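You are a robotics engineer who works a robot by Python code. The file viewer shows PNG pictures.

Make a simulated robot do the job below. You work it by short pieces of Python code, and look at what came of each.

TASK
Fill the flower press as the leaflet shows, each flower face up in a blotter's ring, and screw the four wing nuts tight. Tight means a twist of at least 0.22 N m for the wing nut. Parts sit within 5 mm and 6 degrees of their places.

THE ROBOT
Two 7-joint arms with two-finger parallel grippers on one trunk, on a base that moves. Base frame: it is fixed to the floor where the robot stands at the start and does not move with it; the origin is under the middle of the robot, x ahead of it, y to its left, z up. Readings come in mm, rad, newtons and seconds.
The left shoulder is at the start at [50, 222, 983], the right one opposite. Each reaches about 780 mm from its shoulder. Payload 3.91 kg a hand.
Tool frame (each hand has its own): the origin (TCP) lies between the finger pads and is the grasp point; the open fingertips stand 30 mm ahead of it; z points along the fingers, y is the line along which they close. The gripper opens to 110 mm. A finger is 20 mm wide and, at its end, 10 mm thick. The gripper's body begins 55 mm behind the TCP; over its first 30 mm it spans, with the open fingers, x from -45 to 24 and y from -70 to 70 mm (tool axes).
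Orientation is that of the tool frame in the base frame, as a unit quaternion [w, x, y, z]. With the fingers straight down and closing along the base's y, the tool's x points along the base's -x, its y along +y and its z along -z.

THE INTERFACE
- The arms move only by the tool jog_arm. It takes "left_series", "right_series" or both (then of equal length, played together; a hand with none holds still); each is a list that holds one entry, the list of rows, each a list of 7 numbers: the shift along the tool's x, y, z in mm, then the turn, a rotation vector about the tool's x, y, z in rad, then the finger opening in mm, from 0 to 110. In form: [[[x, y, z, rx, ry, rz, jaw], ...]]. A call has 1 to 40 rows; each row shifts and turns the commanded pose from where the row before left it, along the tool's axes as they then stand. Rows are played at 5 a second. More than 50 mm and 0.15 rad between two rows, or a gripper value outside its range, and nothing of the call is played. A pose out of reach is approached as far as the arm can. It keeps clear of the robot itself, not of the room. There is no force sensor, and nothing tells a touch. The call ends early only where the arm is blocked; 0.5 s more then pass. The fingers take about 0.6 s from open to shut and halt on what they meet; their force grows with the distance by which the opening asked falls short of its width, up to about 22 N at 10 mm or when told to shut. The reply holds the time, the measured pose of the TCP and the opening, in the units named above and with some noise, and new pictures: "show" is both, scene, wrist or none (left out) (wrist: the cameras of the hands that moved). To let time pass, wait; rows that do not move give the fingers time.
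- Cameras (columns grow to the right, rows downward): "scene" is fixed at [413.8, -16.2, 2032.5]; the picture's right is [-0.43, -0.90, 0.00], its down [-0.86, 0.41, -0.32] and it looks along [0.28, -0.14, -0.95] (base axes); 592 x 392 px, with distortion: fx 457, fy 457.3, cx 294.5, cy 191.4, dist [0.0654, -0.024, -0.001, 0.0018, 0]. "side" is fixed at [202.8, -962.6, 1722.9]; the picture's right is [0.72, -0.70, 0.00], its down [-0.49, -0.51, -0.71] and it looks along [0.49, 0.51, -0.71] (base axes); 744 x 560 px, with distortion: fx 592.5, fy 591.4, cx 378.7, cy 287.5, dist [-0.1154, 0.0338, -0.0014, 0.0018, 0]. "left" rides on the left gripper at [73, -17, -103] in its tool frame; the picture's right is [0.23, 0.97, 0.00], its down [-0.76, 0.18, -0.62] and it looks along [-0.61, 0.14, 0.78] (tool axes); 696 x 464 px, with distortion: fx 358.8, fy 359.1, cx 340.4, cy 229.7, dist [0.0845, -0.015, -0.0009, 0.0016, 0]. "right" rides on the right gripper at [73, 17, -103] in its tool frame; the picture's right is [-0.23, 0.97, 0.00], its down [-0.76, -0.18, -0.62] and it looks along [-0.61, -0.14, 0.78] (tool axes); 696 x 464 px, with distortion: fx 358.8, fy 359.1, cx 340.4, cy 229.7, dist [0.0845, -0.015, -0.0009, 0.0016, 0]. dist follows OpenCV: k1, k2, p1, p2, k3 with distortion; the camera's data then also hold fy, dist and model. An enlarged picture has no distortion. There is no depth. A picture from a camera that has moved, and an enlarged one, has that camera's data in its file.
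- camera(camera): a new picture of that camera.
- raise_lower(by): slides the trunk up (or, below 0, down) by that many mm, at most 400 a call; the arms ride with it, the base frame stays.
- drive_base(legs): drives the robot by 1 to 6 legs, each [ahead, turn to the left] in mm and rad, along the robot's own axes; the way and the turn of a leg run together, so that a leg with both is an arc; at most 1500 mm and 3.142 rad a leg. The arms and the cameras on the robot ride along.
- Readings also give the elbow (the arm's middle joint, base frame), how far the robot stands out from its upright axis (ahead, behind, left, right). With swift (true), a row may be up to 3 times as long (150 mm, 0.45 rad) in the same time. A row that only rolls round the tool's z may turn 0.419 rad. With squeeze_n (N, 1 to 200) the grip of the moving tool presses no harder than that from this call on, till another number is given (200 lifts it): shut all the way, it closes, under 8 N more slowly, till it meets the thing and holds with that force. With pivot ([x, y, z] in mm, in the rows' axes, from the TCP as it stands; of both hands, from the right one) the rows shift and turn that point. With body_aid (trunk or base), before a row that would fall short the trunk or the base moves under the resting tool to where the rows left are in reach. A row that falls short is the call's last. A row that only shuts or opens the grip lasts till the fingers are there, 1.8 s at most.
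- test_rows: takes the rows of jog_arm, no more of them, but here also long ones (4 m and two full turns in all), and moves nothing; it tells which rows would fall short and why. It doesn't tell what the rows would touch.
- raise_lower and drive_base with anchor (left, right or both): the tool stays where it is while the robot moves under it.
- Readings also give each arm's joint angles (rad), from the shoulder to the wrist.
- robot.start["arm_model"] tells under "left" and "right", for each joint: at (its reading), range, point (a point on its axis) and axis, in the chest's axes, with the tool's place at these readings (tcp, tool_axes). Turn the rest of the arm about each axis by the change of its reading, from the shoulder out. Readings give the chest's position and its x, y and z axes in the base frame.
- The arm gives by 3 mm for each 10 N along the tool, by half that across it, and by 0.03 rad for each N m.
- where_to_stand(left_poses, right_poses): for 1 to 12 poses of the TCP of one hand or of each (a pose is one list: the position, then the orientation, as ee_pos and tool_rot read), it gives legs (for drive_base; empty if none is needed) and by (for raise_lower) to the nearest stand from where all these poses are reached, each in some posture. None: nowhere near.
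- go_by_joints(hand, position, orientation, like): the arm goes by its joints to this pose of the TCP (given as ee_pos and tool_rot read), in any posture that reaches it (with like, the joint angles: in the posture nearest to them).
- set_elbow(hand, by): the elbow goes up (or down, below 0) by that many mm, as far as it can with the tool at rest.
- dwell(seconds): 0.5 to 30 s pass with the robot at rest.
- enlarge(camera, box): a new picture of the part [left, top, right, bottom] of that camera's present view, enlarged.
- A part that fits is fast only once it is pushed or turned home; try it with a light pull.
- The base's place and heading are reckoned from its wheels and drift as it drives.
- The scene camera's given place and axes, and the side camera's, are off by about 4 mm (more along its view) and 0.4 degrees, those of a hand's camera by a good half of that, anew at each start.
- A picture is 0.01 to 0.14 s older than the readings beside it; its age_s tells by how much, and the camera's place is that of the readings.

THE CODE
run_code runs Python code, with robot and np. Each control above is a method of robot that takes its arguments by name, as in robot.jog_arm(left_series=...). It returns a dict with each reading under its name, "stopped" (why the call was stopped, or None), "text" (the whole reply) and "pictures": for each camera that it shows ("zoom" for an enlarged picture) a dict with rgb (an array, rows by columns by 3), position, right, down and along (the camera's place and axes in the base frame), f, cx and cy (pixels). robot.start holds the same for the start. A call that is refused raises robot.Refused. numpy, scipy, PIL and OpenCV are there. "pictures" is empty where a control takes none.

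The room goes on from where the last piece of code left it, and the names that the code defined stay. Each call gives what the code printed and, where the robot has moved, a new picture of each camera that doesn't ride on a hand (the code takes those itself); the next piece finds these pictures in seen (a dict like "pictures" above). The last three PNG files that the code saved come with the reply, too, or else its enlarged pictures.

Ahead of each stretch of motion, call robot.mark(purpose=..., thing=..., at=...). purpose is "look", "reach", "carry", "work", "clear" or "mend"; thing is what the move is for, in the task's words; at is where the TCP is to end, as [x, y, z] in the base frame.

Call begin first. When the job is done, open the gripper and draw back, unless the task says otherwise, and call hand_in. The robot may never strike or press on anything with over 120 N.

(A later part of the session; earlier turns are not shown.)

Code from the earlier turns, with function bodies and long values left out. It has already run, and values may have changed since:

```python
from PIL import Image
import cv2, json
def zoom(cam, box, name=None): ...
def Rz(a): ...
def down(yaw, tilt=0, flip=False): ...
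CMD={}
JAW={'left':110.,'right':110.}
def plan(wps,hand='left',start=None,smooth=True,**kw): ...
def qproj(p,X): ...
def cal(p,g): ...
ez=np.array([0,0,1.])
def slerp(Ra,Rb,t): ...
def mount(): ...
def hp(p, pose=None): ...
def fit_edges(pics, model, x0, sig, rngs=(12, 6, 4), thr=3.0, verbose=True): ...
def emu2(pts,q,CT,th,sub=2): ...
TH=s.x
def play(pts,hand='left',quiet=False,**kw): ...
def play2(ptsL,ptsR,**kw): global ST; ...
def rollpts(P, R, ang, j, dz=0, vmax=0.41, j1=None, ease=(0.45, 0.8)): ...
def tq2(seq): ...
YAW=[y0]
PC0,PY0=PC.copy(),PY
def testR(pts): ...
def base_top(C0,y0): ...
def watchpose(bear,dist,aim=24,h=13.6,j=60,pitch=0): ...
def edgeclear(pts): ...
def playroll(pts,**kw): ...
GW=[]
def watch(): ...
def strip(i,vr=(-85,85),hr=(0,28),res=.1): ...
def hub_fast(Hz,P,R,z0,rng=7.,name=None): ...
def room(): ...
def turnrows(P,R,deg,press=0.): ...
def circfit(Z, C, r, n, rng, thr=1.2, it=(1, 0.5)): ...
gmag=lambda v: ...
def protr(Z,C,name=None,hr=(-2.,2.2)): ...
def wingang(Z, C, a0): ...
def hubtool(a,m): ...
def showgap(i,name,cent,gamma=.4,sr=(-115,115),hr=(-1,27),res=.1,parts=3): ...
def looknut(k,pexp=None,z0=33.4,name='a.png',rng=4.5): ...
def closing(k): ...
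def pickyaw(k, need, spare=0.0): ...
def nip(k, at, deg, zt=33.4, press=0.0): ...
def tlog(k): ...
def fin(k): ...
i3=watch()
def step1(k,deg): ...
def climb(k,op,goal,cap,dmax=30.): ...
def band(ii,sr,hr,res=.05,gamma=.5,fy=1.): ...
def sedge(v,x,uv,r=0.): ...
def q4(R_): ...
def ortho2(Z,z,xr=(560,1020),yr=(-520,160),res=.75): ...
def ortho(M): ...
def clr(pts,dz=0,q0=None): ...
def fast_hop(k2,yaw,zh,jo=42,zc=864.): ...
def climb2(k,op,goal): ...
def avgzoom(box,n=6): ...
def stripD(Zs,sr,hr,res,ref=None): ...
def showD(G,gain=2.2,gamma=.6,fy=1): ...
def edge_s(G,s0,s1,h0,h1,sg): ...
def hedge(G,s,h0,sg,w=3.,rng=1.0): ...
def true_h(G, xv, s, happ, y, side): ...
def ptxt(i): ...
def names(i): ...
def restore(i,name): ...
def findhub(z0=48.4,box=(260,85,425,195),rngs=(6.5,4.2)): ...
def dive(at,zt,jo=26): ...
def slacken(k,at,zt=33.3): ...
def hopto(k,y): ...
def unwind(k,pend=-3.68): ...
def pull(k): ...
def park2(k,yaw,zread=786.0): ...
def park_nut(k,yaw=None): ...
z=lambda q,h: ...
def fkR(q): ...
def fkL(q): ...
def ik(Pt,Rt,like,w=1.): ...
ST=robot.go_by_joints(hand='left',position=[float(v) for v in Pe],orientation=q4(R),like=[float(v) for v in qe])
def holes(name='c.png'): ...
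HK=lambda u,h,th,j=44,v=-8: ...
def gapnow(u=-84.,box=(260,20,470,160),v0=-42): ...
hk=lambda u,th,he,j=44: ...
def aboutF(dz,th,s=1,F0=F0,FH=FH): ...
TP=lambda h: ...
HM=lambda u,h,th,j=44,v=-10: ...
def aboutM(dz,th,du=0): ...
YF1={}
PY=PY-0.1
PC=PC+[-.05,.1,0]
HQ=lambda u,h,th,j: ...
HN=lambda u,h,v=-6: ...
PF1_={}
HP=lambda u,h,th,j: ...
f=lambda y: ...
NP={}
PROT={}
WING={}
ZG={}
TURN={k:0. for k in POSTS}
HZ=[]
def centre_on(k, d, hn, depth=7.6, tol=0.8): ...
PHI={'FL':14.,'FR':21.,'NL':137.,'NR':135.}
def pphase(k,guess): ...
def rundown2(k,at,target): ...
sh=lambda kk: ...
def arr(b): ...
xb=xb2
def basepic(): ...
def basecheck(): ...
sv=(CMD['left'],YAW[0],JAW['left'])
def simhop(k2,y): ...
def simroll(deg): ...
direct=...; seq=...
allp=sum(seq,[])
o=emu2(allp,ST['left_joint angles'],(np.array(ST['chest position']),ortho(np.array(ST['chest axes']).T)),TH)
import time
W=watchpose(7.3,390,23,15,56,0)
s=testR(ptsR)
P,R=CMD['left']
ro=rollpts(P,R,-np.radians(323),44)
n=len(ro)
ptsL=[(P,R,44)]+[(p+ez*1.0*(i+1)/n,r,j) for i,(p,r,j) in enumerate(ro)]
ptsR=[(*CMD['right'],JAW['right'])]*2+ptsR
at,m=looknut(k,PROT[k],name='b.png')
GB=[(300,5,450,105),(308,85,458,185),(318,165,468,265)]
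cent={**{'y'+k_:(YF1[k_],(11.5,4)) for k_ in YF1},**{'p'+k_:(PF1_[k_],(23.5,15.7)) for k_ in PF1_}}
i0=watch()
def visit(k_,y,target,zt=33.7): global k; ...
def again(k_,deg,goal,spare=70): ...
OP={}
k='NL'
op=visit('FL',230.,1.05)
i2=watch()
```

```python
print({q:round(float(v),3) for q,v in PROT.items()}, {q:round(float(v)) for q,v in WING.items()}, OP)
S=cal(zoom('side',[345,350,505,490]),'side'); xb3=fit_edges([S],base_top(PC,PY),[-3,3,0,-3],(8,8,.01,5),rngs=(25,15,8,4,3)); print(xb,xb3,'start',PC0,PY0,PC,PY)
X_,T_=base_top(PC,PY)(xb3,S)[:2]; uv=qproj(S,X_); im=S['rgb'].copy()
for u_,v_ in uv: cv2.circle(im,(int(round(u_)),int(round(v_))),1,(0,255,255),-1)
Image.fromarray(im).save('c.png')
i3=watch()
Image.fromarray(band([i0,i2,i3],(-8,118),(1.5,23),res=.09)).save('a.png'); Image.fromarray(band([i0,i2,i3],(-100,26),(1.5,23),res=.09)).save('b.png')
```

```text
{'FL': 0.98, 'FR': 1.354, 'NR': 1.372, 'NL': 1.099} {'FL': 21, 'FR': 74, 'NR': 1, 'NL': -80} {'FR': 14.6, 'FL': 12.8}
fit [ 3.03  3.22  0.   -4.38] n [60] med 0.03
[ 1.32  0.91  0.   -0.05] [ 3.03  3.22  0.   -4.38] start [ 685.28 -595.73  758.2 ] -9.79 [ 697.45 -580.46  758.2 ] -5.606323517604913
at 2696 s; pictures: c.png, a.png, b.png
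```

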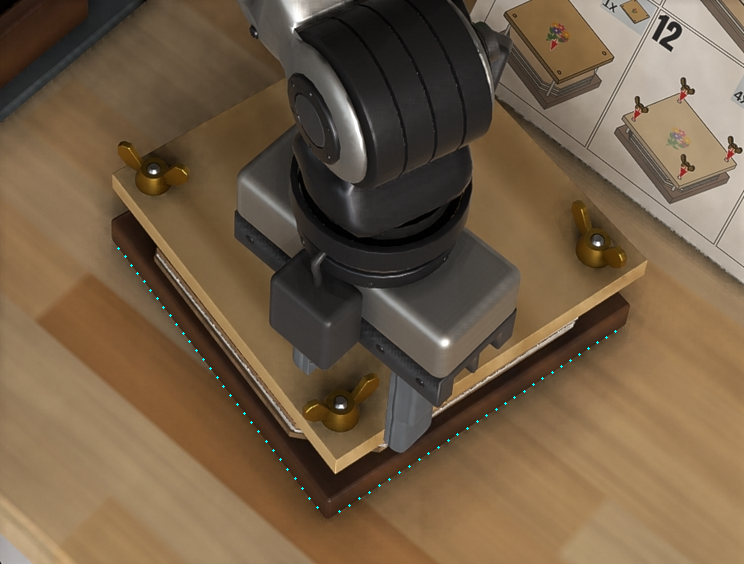

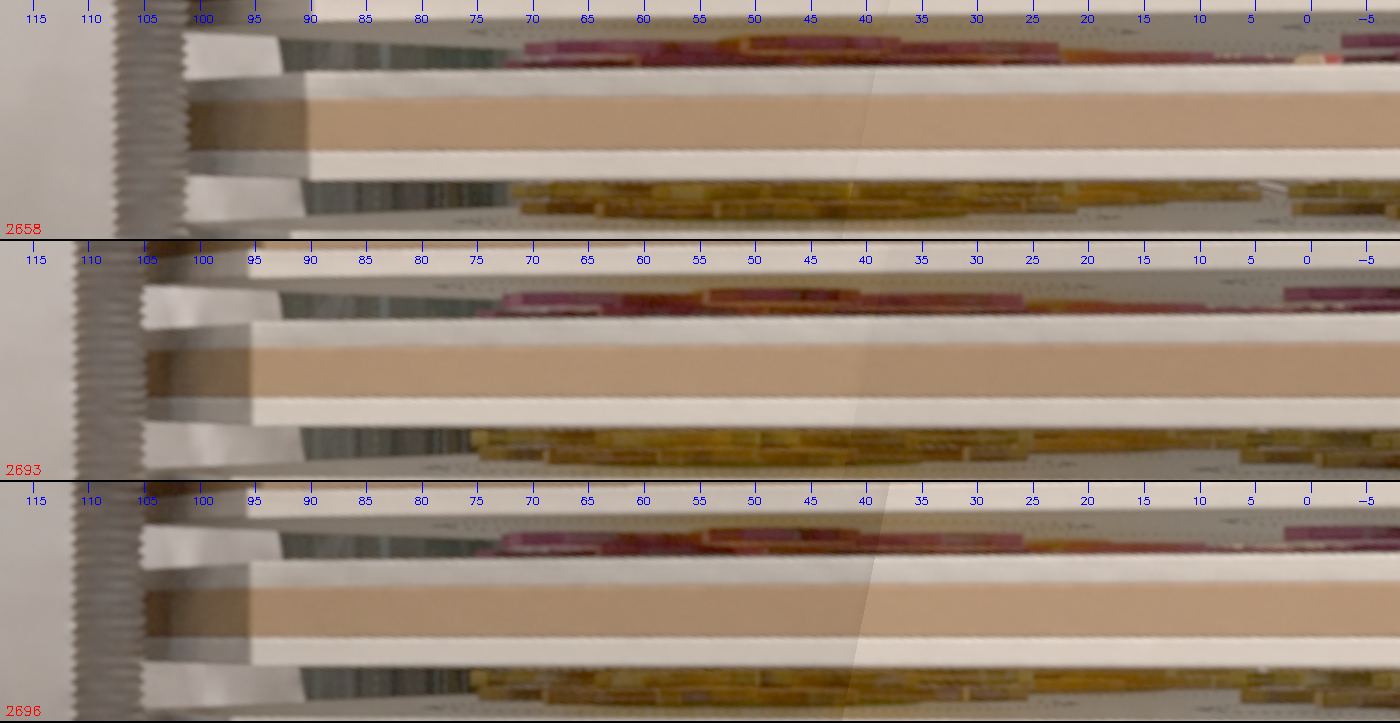

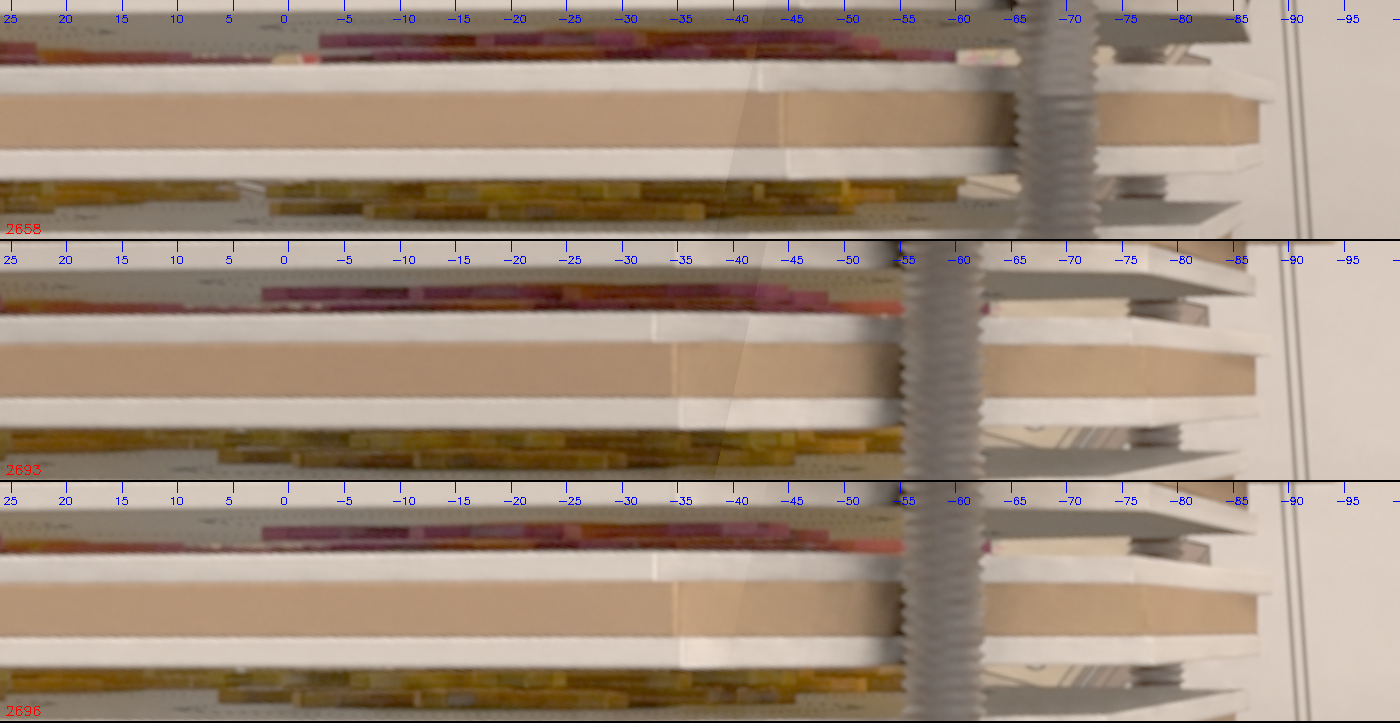

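```python
for e_,pe in zip(HZ[-5:-1],(.61,.70,.40,1.35)):
    t_,k_,Z_,P_,R_,z0_,w_,C_=e_; m_=protr(Z_,C_,name='b.png' if pe>1 else None,hr=(pe-.9,pe+.9)); print(t_,k_,'p',m_['h'],m_['r'],m_['e'],'wings',round(wingang(Z_,m_['C'],w_),1),'exp',round(w_,1))
k='NR'; P,R=CMD['left']; Z=hp(zoom('left',(240,85,405,195))); a,q1,q2=hub_fast(Z,P,R,47.,rng=10.); print(a,q1,q2)
m=protr(Z,P+R@a,name='a.png',hr=(.5,2.2)); at=hubtool(R.T@(m['C']-P),m); aw=wingang(Z,m['C'],WING[k]); print(at,m['h'],m['r'],m['e'],aw,WING[k],YAW)
cL=np.mean([NP[q] for q in NP],0); print(NP); pred=lambda q:cL+np.array([*(xb3-xb)[:2],0])+Rz(xb3[3]-xb[3])@(NP[q]-cL); print('pred NR',pred('NR'),'seen',P+R@at)
```

```text
2665.9 NR p 0.675 [6.31, 2.07] [0.019, 0.018] wings -85.9 exp -84.5
2674.0 FR p 0.718 [6.29, 2.07] [0.011, 0.012] wings -51.9 exp -51.0
2684.0 FL p 0.436 [6.37, 2.09] [0.012, 0.012] wings 50.6 exp 50.0
2690.6 FR p 1.423 [6.29, 2.07] [0.013, 0.017] wings 82.7 exp 76.5
[-3.6 -8.6 47. ] 2.031052470879352 0.9919571280479431
[-3.1  -8.71 46.29] 1.591 [6.28, 2.08] [0.011, 0.011] -15.94339985074704 0.9739212599008953 [0.9739212599008953]
{'FL': array([ 785.75, -511.82,    0.  ]), 'FR': array([ 765.15, -658.88,    0.  ]), 'NR': array([ 620.87, -643.84,    0.  ]), 'NL': array([ 635.63, -496.65,    0.  ])}
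pred NR [ 617.82 -635.23    0.  ] seen [ 617.62 -635.19  812.01]
at 2696 s; pictures: b.png, a.png
```

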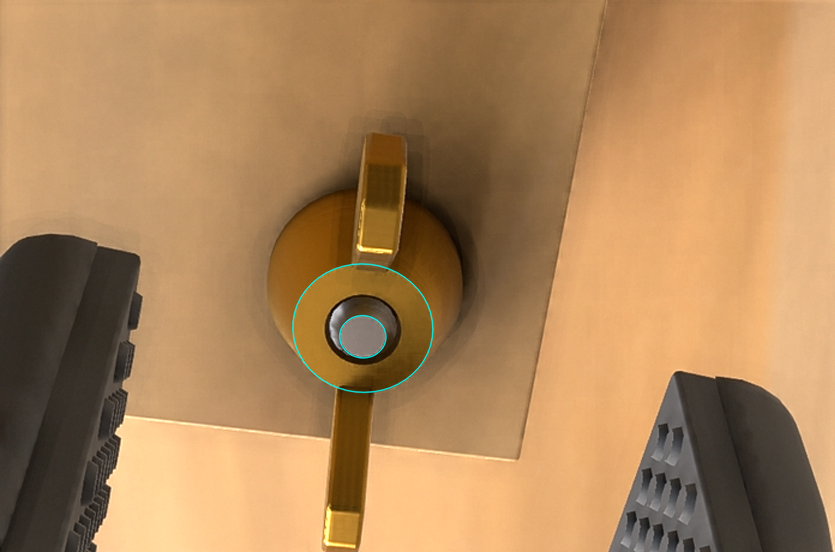

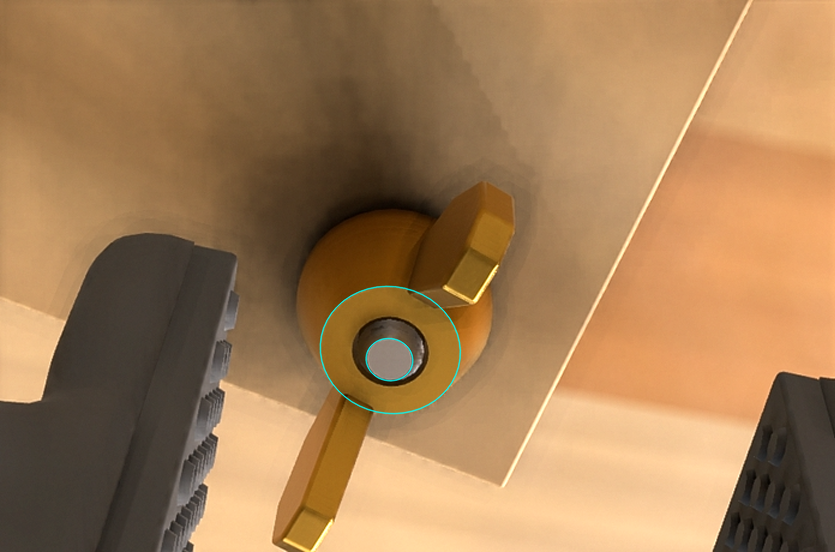

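```python
NPo=dict(NP); NP={q:pred(q) for q in NPo}
NP['FR']=NPo['FR']; NP['FL']=NPo['FL']+[1.5,-2.5,0]
for q in('NL','FL','FR'): WING[q]+=(-4.3 if q=='NL' else -1.5)
def dive2(at,aw,zt=33.7,jo=26):
    P,R=CMD['left']; C=P+R@at; Rn=down(aw,0,True); Pg=C-Rn@[-.2,-.1,zt]; NP[k]=C*[1,1,0]; big=np.linalg.norm((Pg-P)[:2])>4 or abs(aw-YAW[0])>7
    pts=([(P+(Pg-P)*[.55,.55,.05],slerp(R,Rn,.5),42),(P+(Pg-P)*[1,1,.35],Rn,42)] if big else [(P+(Pg-P)*[.75,.75,.42],Rn,42)])+[(P+(Pg-P)*[1,1,.87],Rn,jo),(Pg,Rn,jo)]
    YAW[0]=float(aw); WING[k]=float(aw); ZG[k]=Pg[2]; return pts,Pg,Rn
def twist(k,pts,Pg,R,first=14.,goal=9.6,nmax=7):
    play(pts+[(Pg,R,3),(Pg,R@Rz(first/2),3),(Pg+R[:,2]*.6,R@Rz(first),3)],swift=True,quiet=True); YAW[0]-=first; PROT[k]+=first/360; WING[k]=YAW[0]; op=tlog(k); n=0; prev=op
    while op<goal and room()>8 and n<nmax:
        op=step1(k,float(np.clip((11.3-op)/.36,4.5,18))); n+=1
    fin(k); OP[k]=op; return op
k='NR'; PROT[k]=(PHI[k]-4.3-aw)/360+1.0; print(PROT[k])
robot.mark(purpose='mend',thing='wing nut',at=[float(v) for v in P+R@at+ez*33.7])
pts,Pg,Rn=dive2(at,aw); op=twist(k,pts,Pg,Rn)
Z=hp(zoom('left',(260,100,425,210))); Image.fromarray(Z['rgb']).save('b.png'); i4=watch(); Image.fromarray(band([i2,i3,i4],(-60,80),(1.5,23),res=.1)).save('a.png'); print(PROT,WING,YAW)
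```

```text
1.4073427773631861
2697.6 NR p 1.446 opening 3.0 lag 0.29 dP [-0.4  0.6 -3.6] q7 -1.792
2698.4 NR p 1.496 opening 8.0 lag 0.3 dP [-2.3  0.9 -4.9] q7 -2.108
2699.0 NR p 1.522 opening 10.6 lag 0.9 dP [-1.8  0.7 -4.8] q7 -2.262
{'FL': np.float64(0.9800735429874162), 'FR': np.float64(1.3535027290896007), 'NR': np.float64(1.466697750452469), 'NL': np.float64(1.0993086831556353)} {'FL': np.float64(19.673524524530137), 'FR': np.float64(72.23901752774383), 'NR': np.float64(-37.31119016288878), 'NL': np.float64(-84.18703762480685)} [-57.11006651741371]
at 2699 s; pictures: scene, side, b.png, a.png
```

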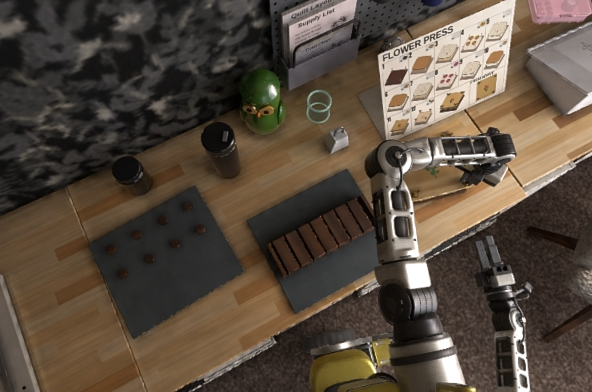

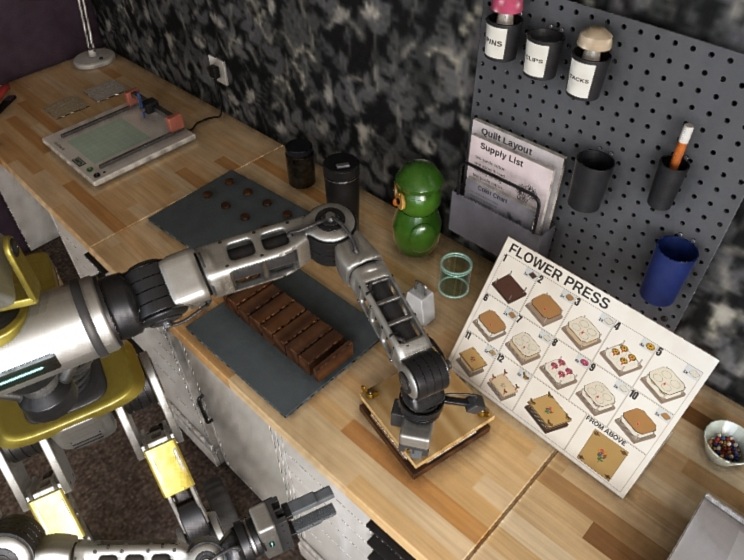

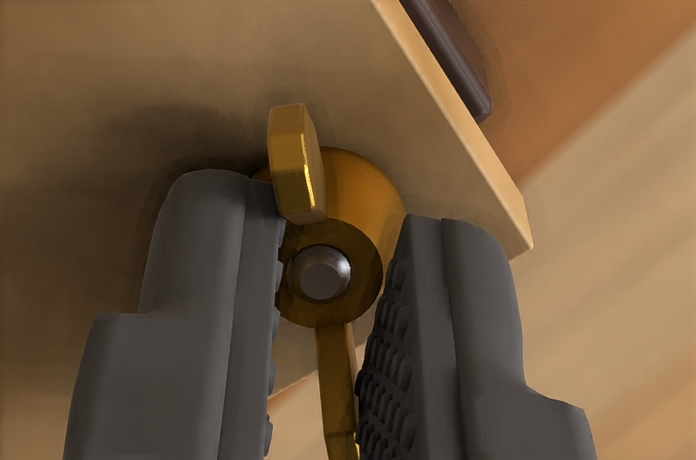

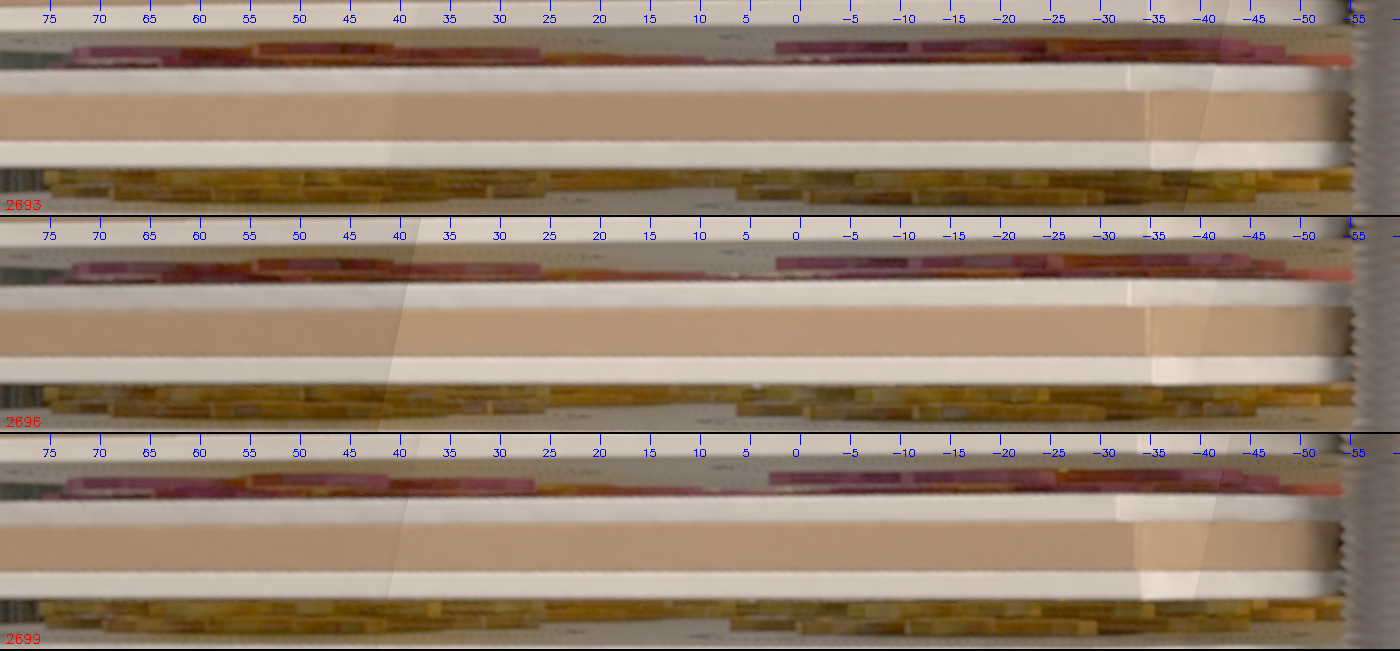

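```python
def check(k_,y,first=14.,goal=9.6,name=None):
    global k; k=k_
    hopto(k,float(y)); P,R=CMD['left']; Z=hp(zoom('left',(250,85,425,200))); a,q1,q2=hub_fast(Z,P,R,47.5,rng=8.); assert q1>1.3,(a,q1)
    m=protr(Z,P+R@a,name=name,hr=(PROT[k]-.8,PROT[k]+.9)); at=hubtool(R.T@(m['C']-P),m); aw=wingang(Z,m['C'],float(y)); assert m['e'][0]<.05 and abs(at[2]-47.5)<4.5 and abs(aw-y)<28,(at,aw)
    d=(aw-WING[k]+90)%180-90; PROT[k]-=d/360; HZ.append((ST['time_s'],k,Z,P,R,47.5,aw,m)); print(' ',ST['time_s'],k,'hub',at.round(1),'tip out',m['h'],'wings',round(aw,1),'off expected',round(d,1),'p',round(PROT[k],3))
    pts,Pg,Rn=dive2(at,aw); return twist(k,pts,Pg,Rn,first,goal)
NP['NL']=NP['NL']+[.5,.5,0]
op=check('NL',96.,name='c.png'); i5=watch()
Image.fromarray(hp(zoom('left',(260,100,425,210)))['rgb']).save('b.png'); Image.fromarray(band([i2,i4,i5],(-60,80),(1.5,23),res=.1)).save('a.png'); print({q:round(float(v),3) for q,v in PROT.items()},{q:round(float(v)) for q,v in WING.items()},OP)
```

```text
2702.3 NL hub [-2.6 -0.2 48.7] tip out 1.223 wings 110.2 off expected 14.4 p 1.059
2704.3 NL p 1.098 opening 7.3 lag 0.42 dP [-1.3  1.8 -4.4] q7 0.298
2704.9 NL p 1.129 opening 9.9 lag 0.75 dP [-1.3  1.6 -4.5] q7 0.11
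{'FL': 0.98, 'FR': 1.354, 'NR': 1.467, 'NL': 1.079} {'FL': 20, 'FR': 72, 'NR': -37, 'NL': 103} {'FR': 14.6, 'FL': 12.8, 'NR': 10.6, 'NL': 9.9}
at 2705 s; pictures: scene, side, c.png, b.png, a.png
```

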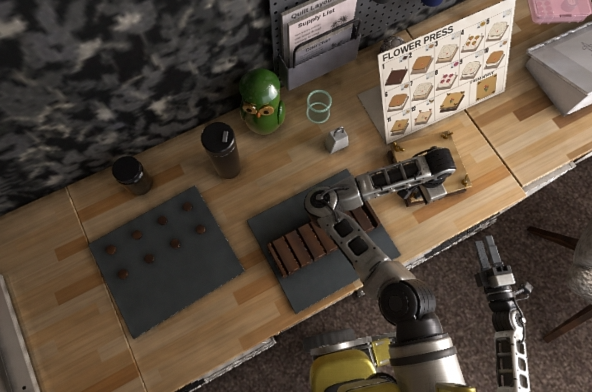

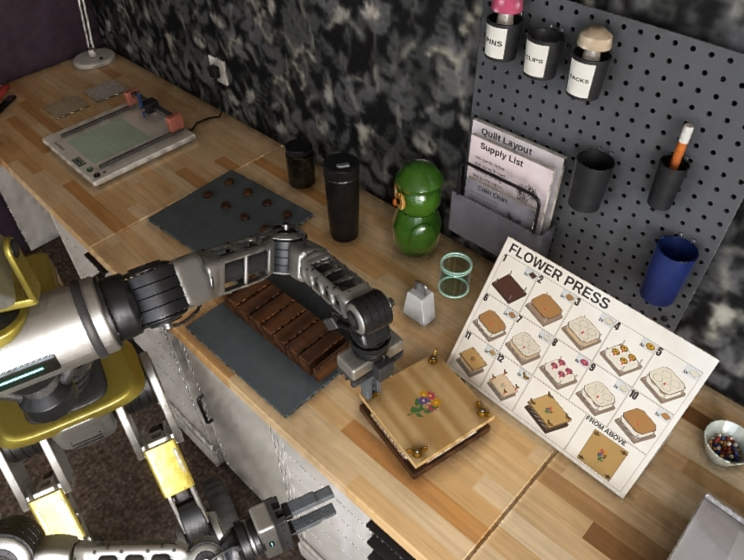

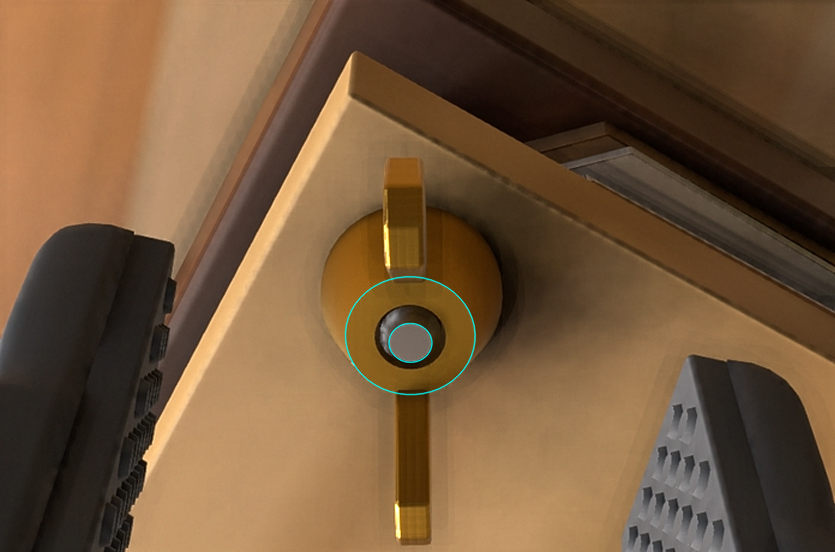

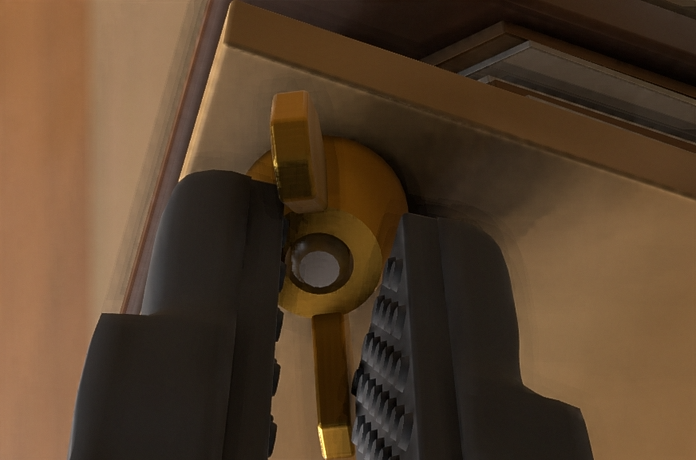

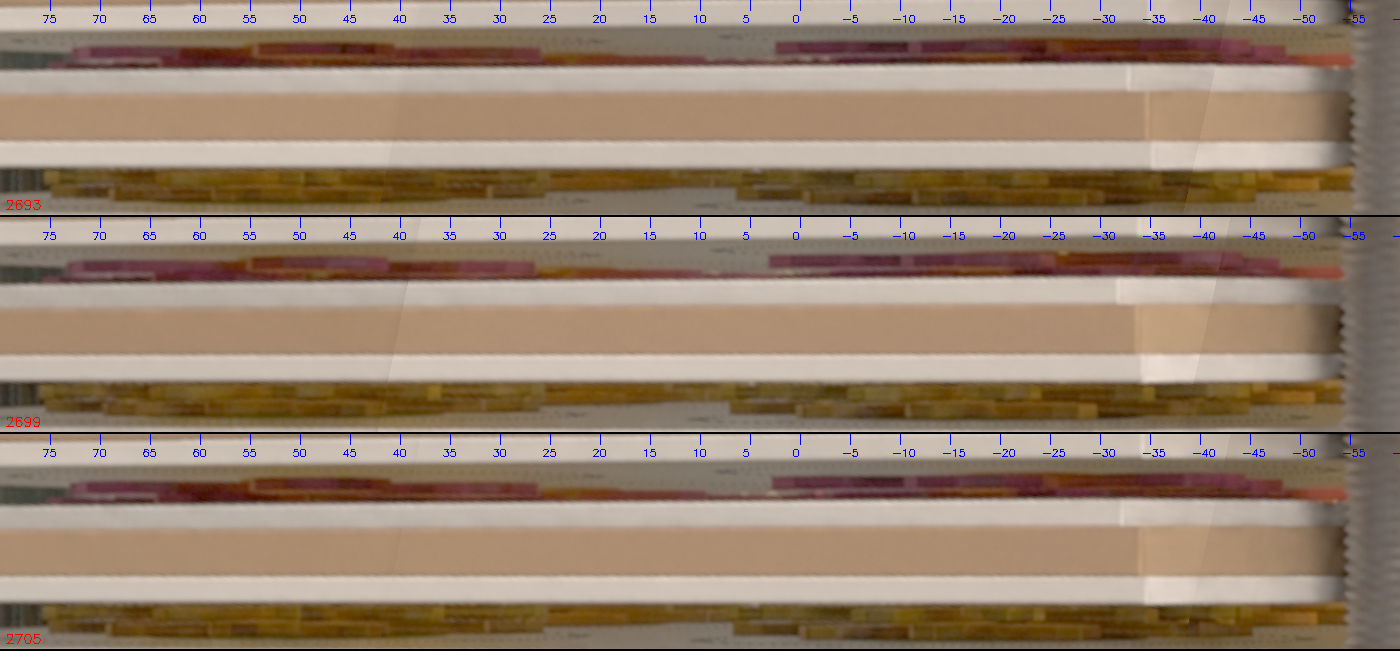

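```python
op=check('FR',76.,name='c.png'); op=check('FL',22.,name='b.png'); i6=watch()
Image.fromarray(band([i2,i5,i6],(-60,80),(1.5,23),res=.1)).save('a.png'); print({q:round(float(v),3) for q,v in PROT.items()},{q:round(float(v)) for q,v in WING.items()},OP)
```

```text
2707.8 FR hub [-0.8  0.2 48. ] tip out 1.433 wings 78.7 off expected 6.4 p 1.336
2709.6 FR p 1.375 opening 7.2 lag 0.6 dP [-2.1  0.4 -3.3] q7 -0.77
2710.2 FR p 1.406 opening 10.8 lag 0.63 dP [-2.2  0.3 -3.4] q7 -0.962
  2712.9 FL hub [ 1.6  0.2 45.4] tip out 1.015 wings 24.4 off expected 4.8 p 0.967
2714.7 FL p 1.006 opening 6.9 lag 0.33 dP [-0.   0.2 -4.3] q7 -1.705
2715.3 FL p 1.04 opening 11.1 lag 0.86 dP [ 0.2  0.3 -4.5] q7 -1.908
{'FL': 0.981, 'FR': 1.35, 'NR': 1.467, 'NL': 1.079} {'FL': 19, 'FR': 74, 'NR': -37, 'NL': 103} {'FR': 10.8, 'FL': 11.1, 'NR': 10.6, 'NL': 9.9}
at 2716 s; pictures: scene, side, c.png, b.png, a.png
```

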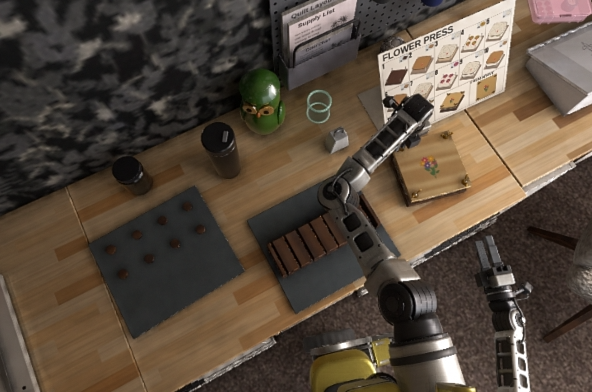

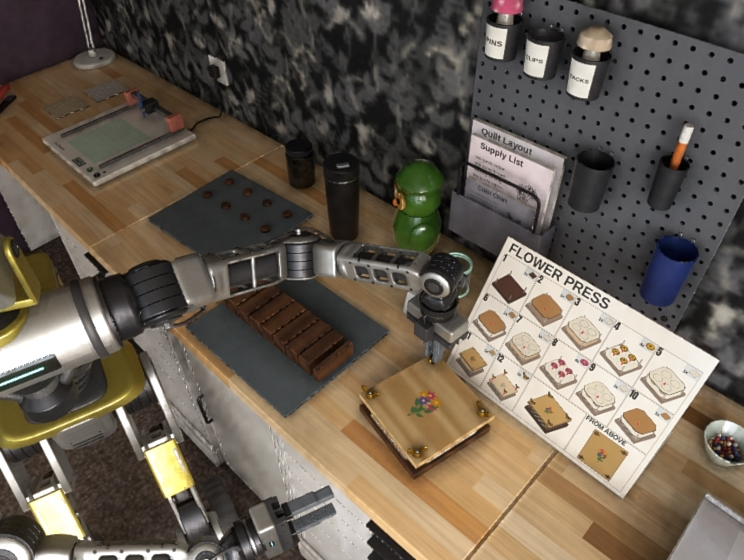

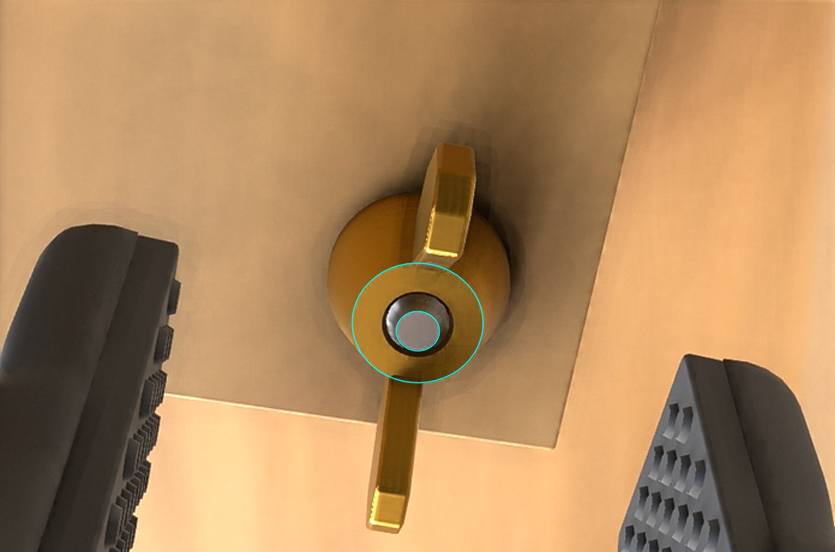

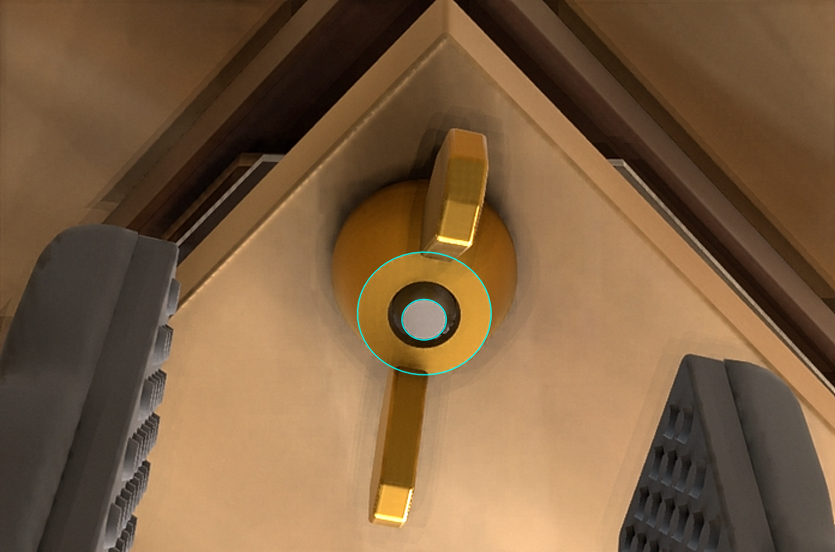

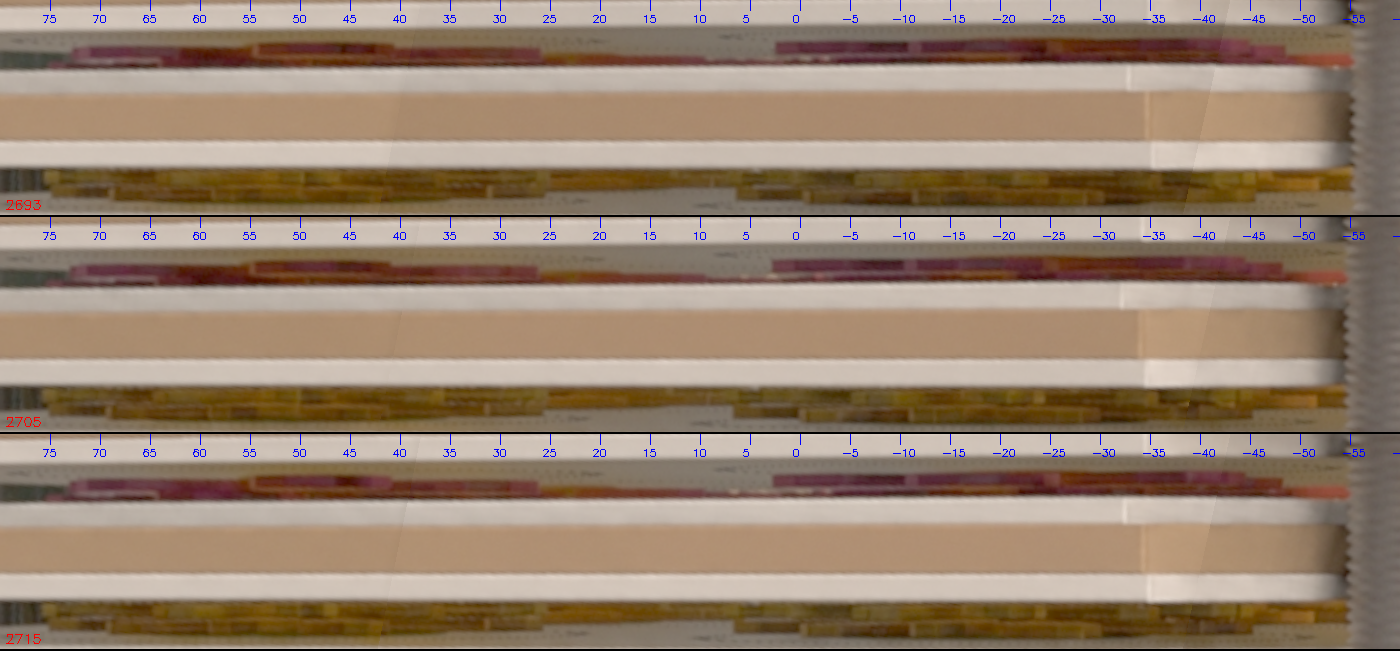

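```python
def watchavg(n=5):
    Zs=[]
    for b in GB:
        zz=[zoom('right',b) for _ in range(n)]; z=dict(zz[0]); z['rgb']=np.mean([q['rgb'].astype(float) for q in zz],0); Zs.append(z)
    GW.append((ST['time_s'],Zs,CMD['right'])); return len(GW)-1
i7=watchavg()
def band2(ii,sr,hr,res=.055,gamma=.5):
    out=[]
    for i in ii:
        G=strip(i,sr,hr,res=res); im=np.ascontiguousarray(np.clip(255*(G['im']/255.)**gamma,0,255).astype(np.uint8))
        for s in range(int(np.ceil(sr[0])),int(sr[1])):
            c=int(round((G['s'][0]-s)/res)); cv2.line(im,(c,0),(c,10 if s%5==0 else 4),(0,0,255),1)
            if s%5==0: cv2.putText(im,str(s),(c-8,22),0,.35,(0,0,255),1)
        out+=[im,np.zeros((2,im.shape[1],3),np.uint8)]
    return np.vstack(out)
ii=[i0,i7]
Image.fromarray(np.vstack([band2(ii,(45,118),(14,29)),band2(ii,(45,118),(-2,11))])).save('a.png')
Image.fromarray(np.vstack([band2(ii,(-25,48),(14.5,24)),band2(ii,(-25,48),(1,10))])).save('b.png')
Image.fromarray(np.vstack([band2(ii,(-98,-25),(14,29)),band2(ii,(-98,-25),(-2,11))])).save('c.png')
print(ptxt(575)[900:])
```

```text
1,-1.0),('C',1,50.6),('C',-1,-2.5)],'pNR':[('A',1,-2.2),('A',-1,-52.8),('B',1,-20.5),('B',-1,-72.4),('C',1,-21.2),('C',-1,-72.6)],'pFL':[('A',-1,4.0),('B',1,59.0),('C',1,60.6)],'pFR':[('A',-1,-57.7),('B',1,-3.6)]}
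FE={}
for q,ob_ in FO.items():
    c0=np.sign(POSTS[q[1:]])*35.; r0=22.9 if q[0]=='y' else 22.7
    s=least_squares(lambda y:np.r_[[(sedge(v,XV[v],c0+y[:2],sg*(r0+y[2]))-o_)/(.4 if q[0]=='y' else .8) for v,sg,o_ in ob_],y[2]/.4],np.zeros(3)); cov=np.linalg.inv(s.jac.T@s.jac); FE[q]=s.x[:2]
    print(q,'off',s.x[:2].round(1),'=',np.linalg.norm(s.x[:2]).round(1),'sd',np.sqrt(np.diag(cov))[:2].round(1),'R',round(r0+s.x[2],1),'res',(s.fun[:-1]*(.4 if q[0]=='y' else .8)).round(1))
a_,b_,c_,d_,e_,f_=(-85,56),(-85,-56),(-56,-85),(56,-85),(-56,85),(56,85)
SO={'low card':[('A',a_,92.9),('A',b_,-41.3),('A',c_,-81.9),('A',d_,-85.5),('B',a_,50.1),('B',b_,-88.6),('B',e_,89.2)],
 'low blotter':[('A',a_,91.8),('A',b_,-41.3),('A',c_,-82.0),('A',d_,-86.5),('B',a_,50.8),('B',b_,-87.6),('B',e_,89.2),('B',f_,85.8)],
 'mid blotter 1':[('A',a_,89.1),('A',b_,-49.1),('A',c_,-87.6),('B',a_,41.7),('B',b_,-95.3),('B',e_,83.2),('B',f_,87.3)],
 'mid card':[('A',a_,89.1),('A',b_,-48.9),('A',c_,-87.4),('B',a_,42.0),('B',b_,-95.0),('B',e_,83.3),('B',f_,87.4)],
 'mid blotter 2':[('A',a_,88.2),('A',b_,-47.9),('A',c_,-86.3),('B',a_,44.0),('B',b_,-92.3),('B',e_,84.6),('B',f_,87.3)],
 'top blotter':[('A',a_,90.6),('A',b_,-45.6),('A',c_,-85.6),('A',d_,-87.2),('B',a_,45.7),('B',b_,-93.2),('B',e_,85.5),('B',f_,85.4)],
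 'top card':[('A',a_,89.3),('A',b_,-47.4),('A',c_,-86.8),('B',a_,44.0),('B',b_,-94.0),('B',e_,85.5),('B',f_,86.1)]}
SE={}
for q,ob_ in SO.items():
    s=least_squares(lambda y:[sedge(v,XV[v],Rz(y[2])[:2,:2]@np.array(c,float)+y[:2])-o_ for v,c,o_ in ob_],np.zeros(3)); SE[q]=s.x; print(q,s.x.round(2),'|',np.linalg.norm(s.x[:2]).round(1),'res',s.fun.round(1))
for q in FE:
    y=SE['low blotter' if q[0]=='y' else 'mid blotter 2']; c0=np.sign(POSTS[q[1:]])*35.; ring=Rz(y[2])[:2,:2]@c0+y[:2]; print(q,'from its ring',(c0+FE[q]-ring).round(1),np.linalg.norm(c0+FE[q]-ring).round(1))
at 2716 s; pictures: a.png, b.png, c.png
```

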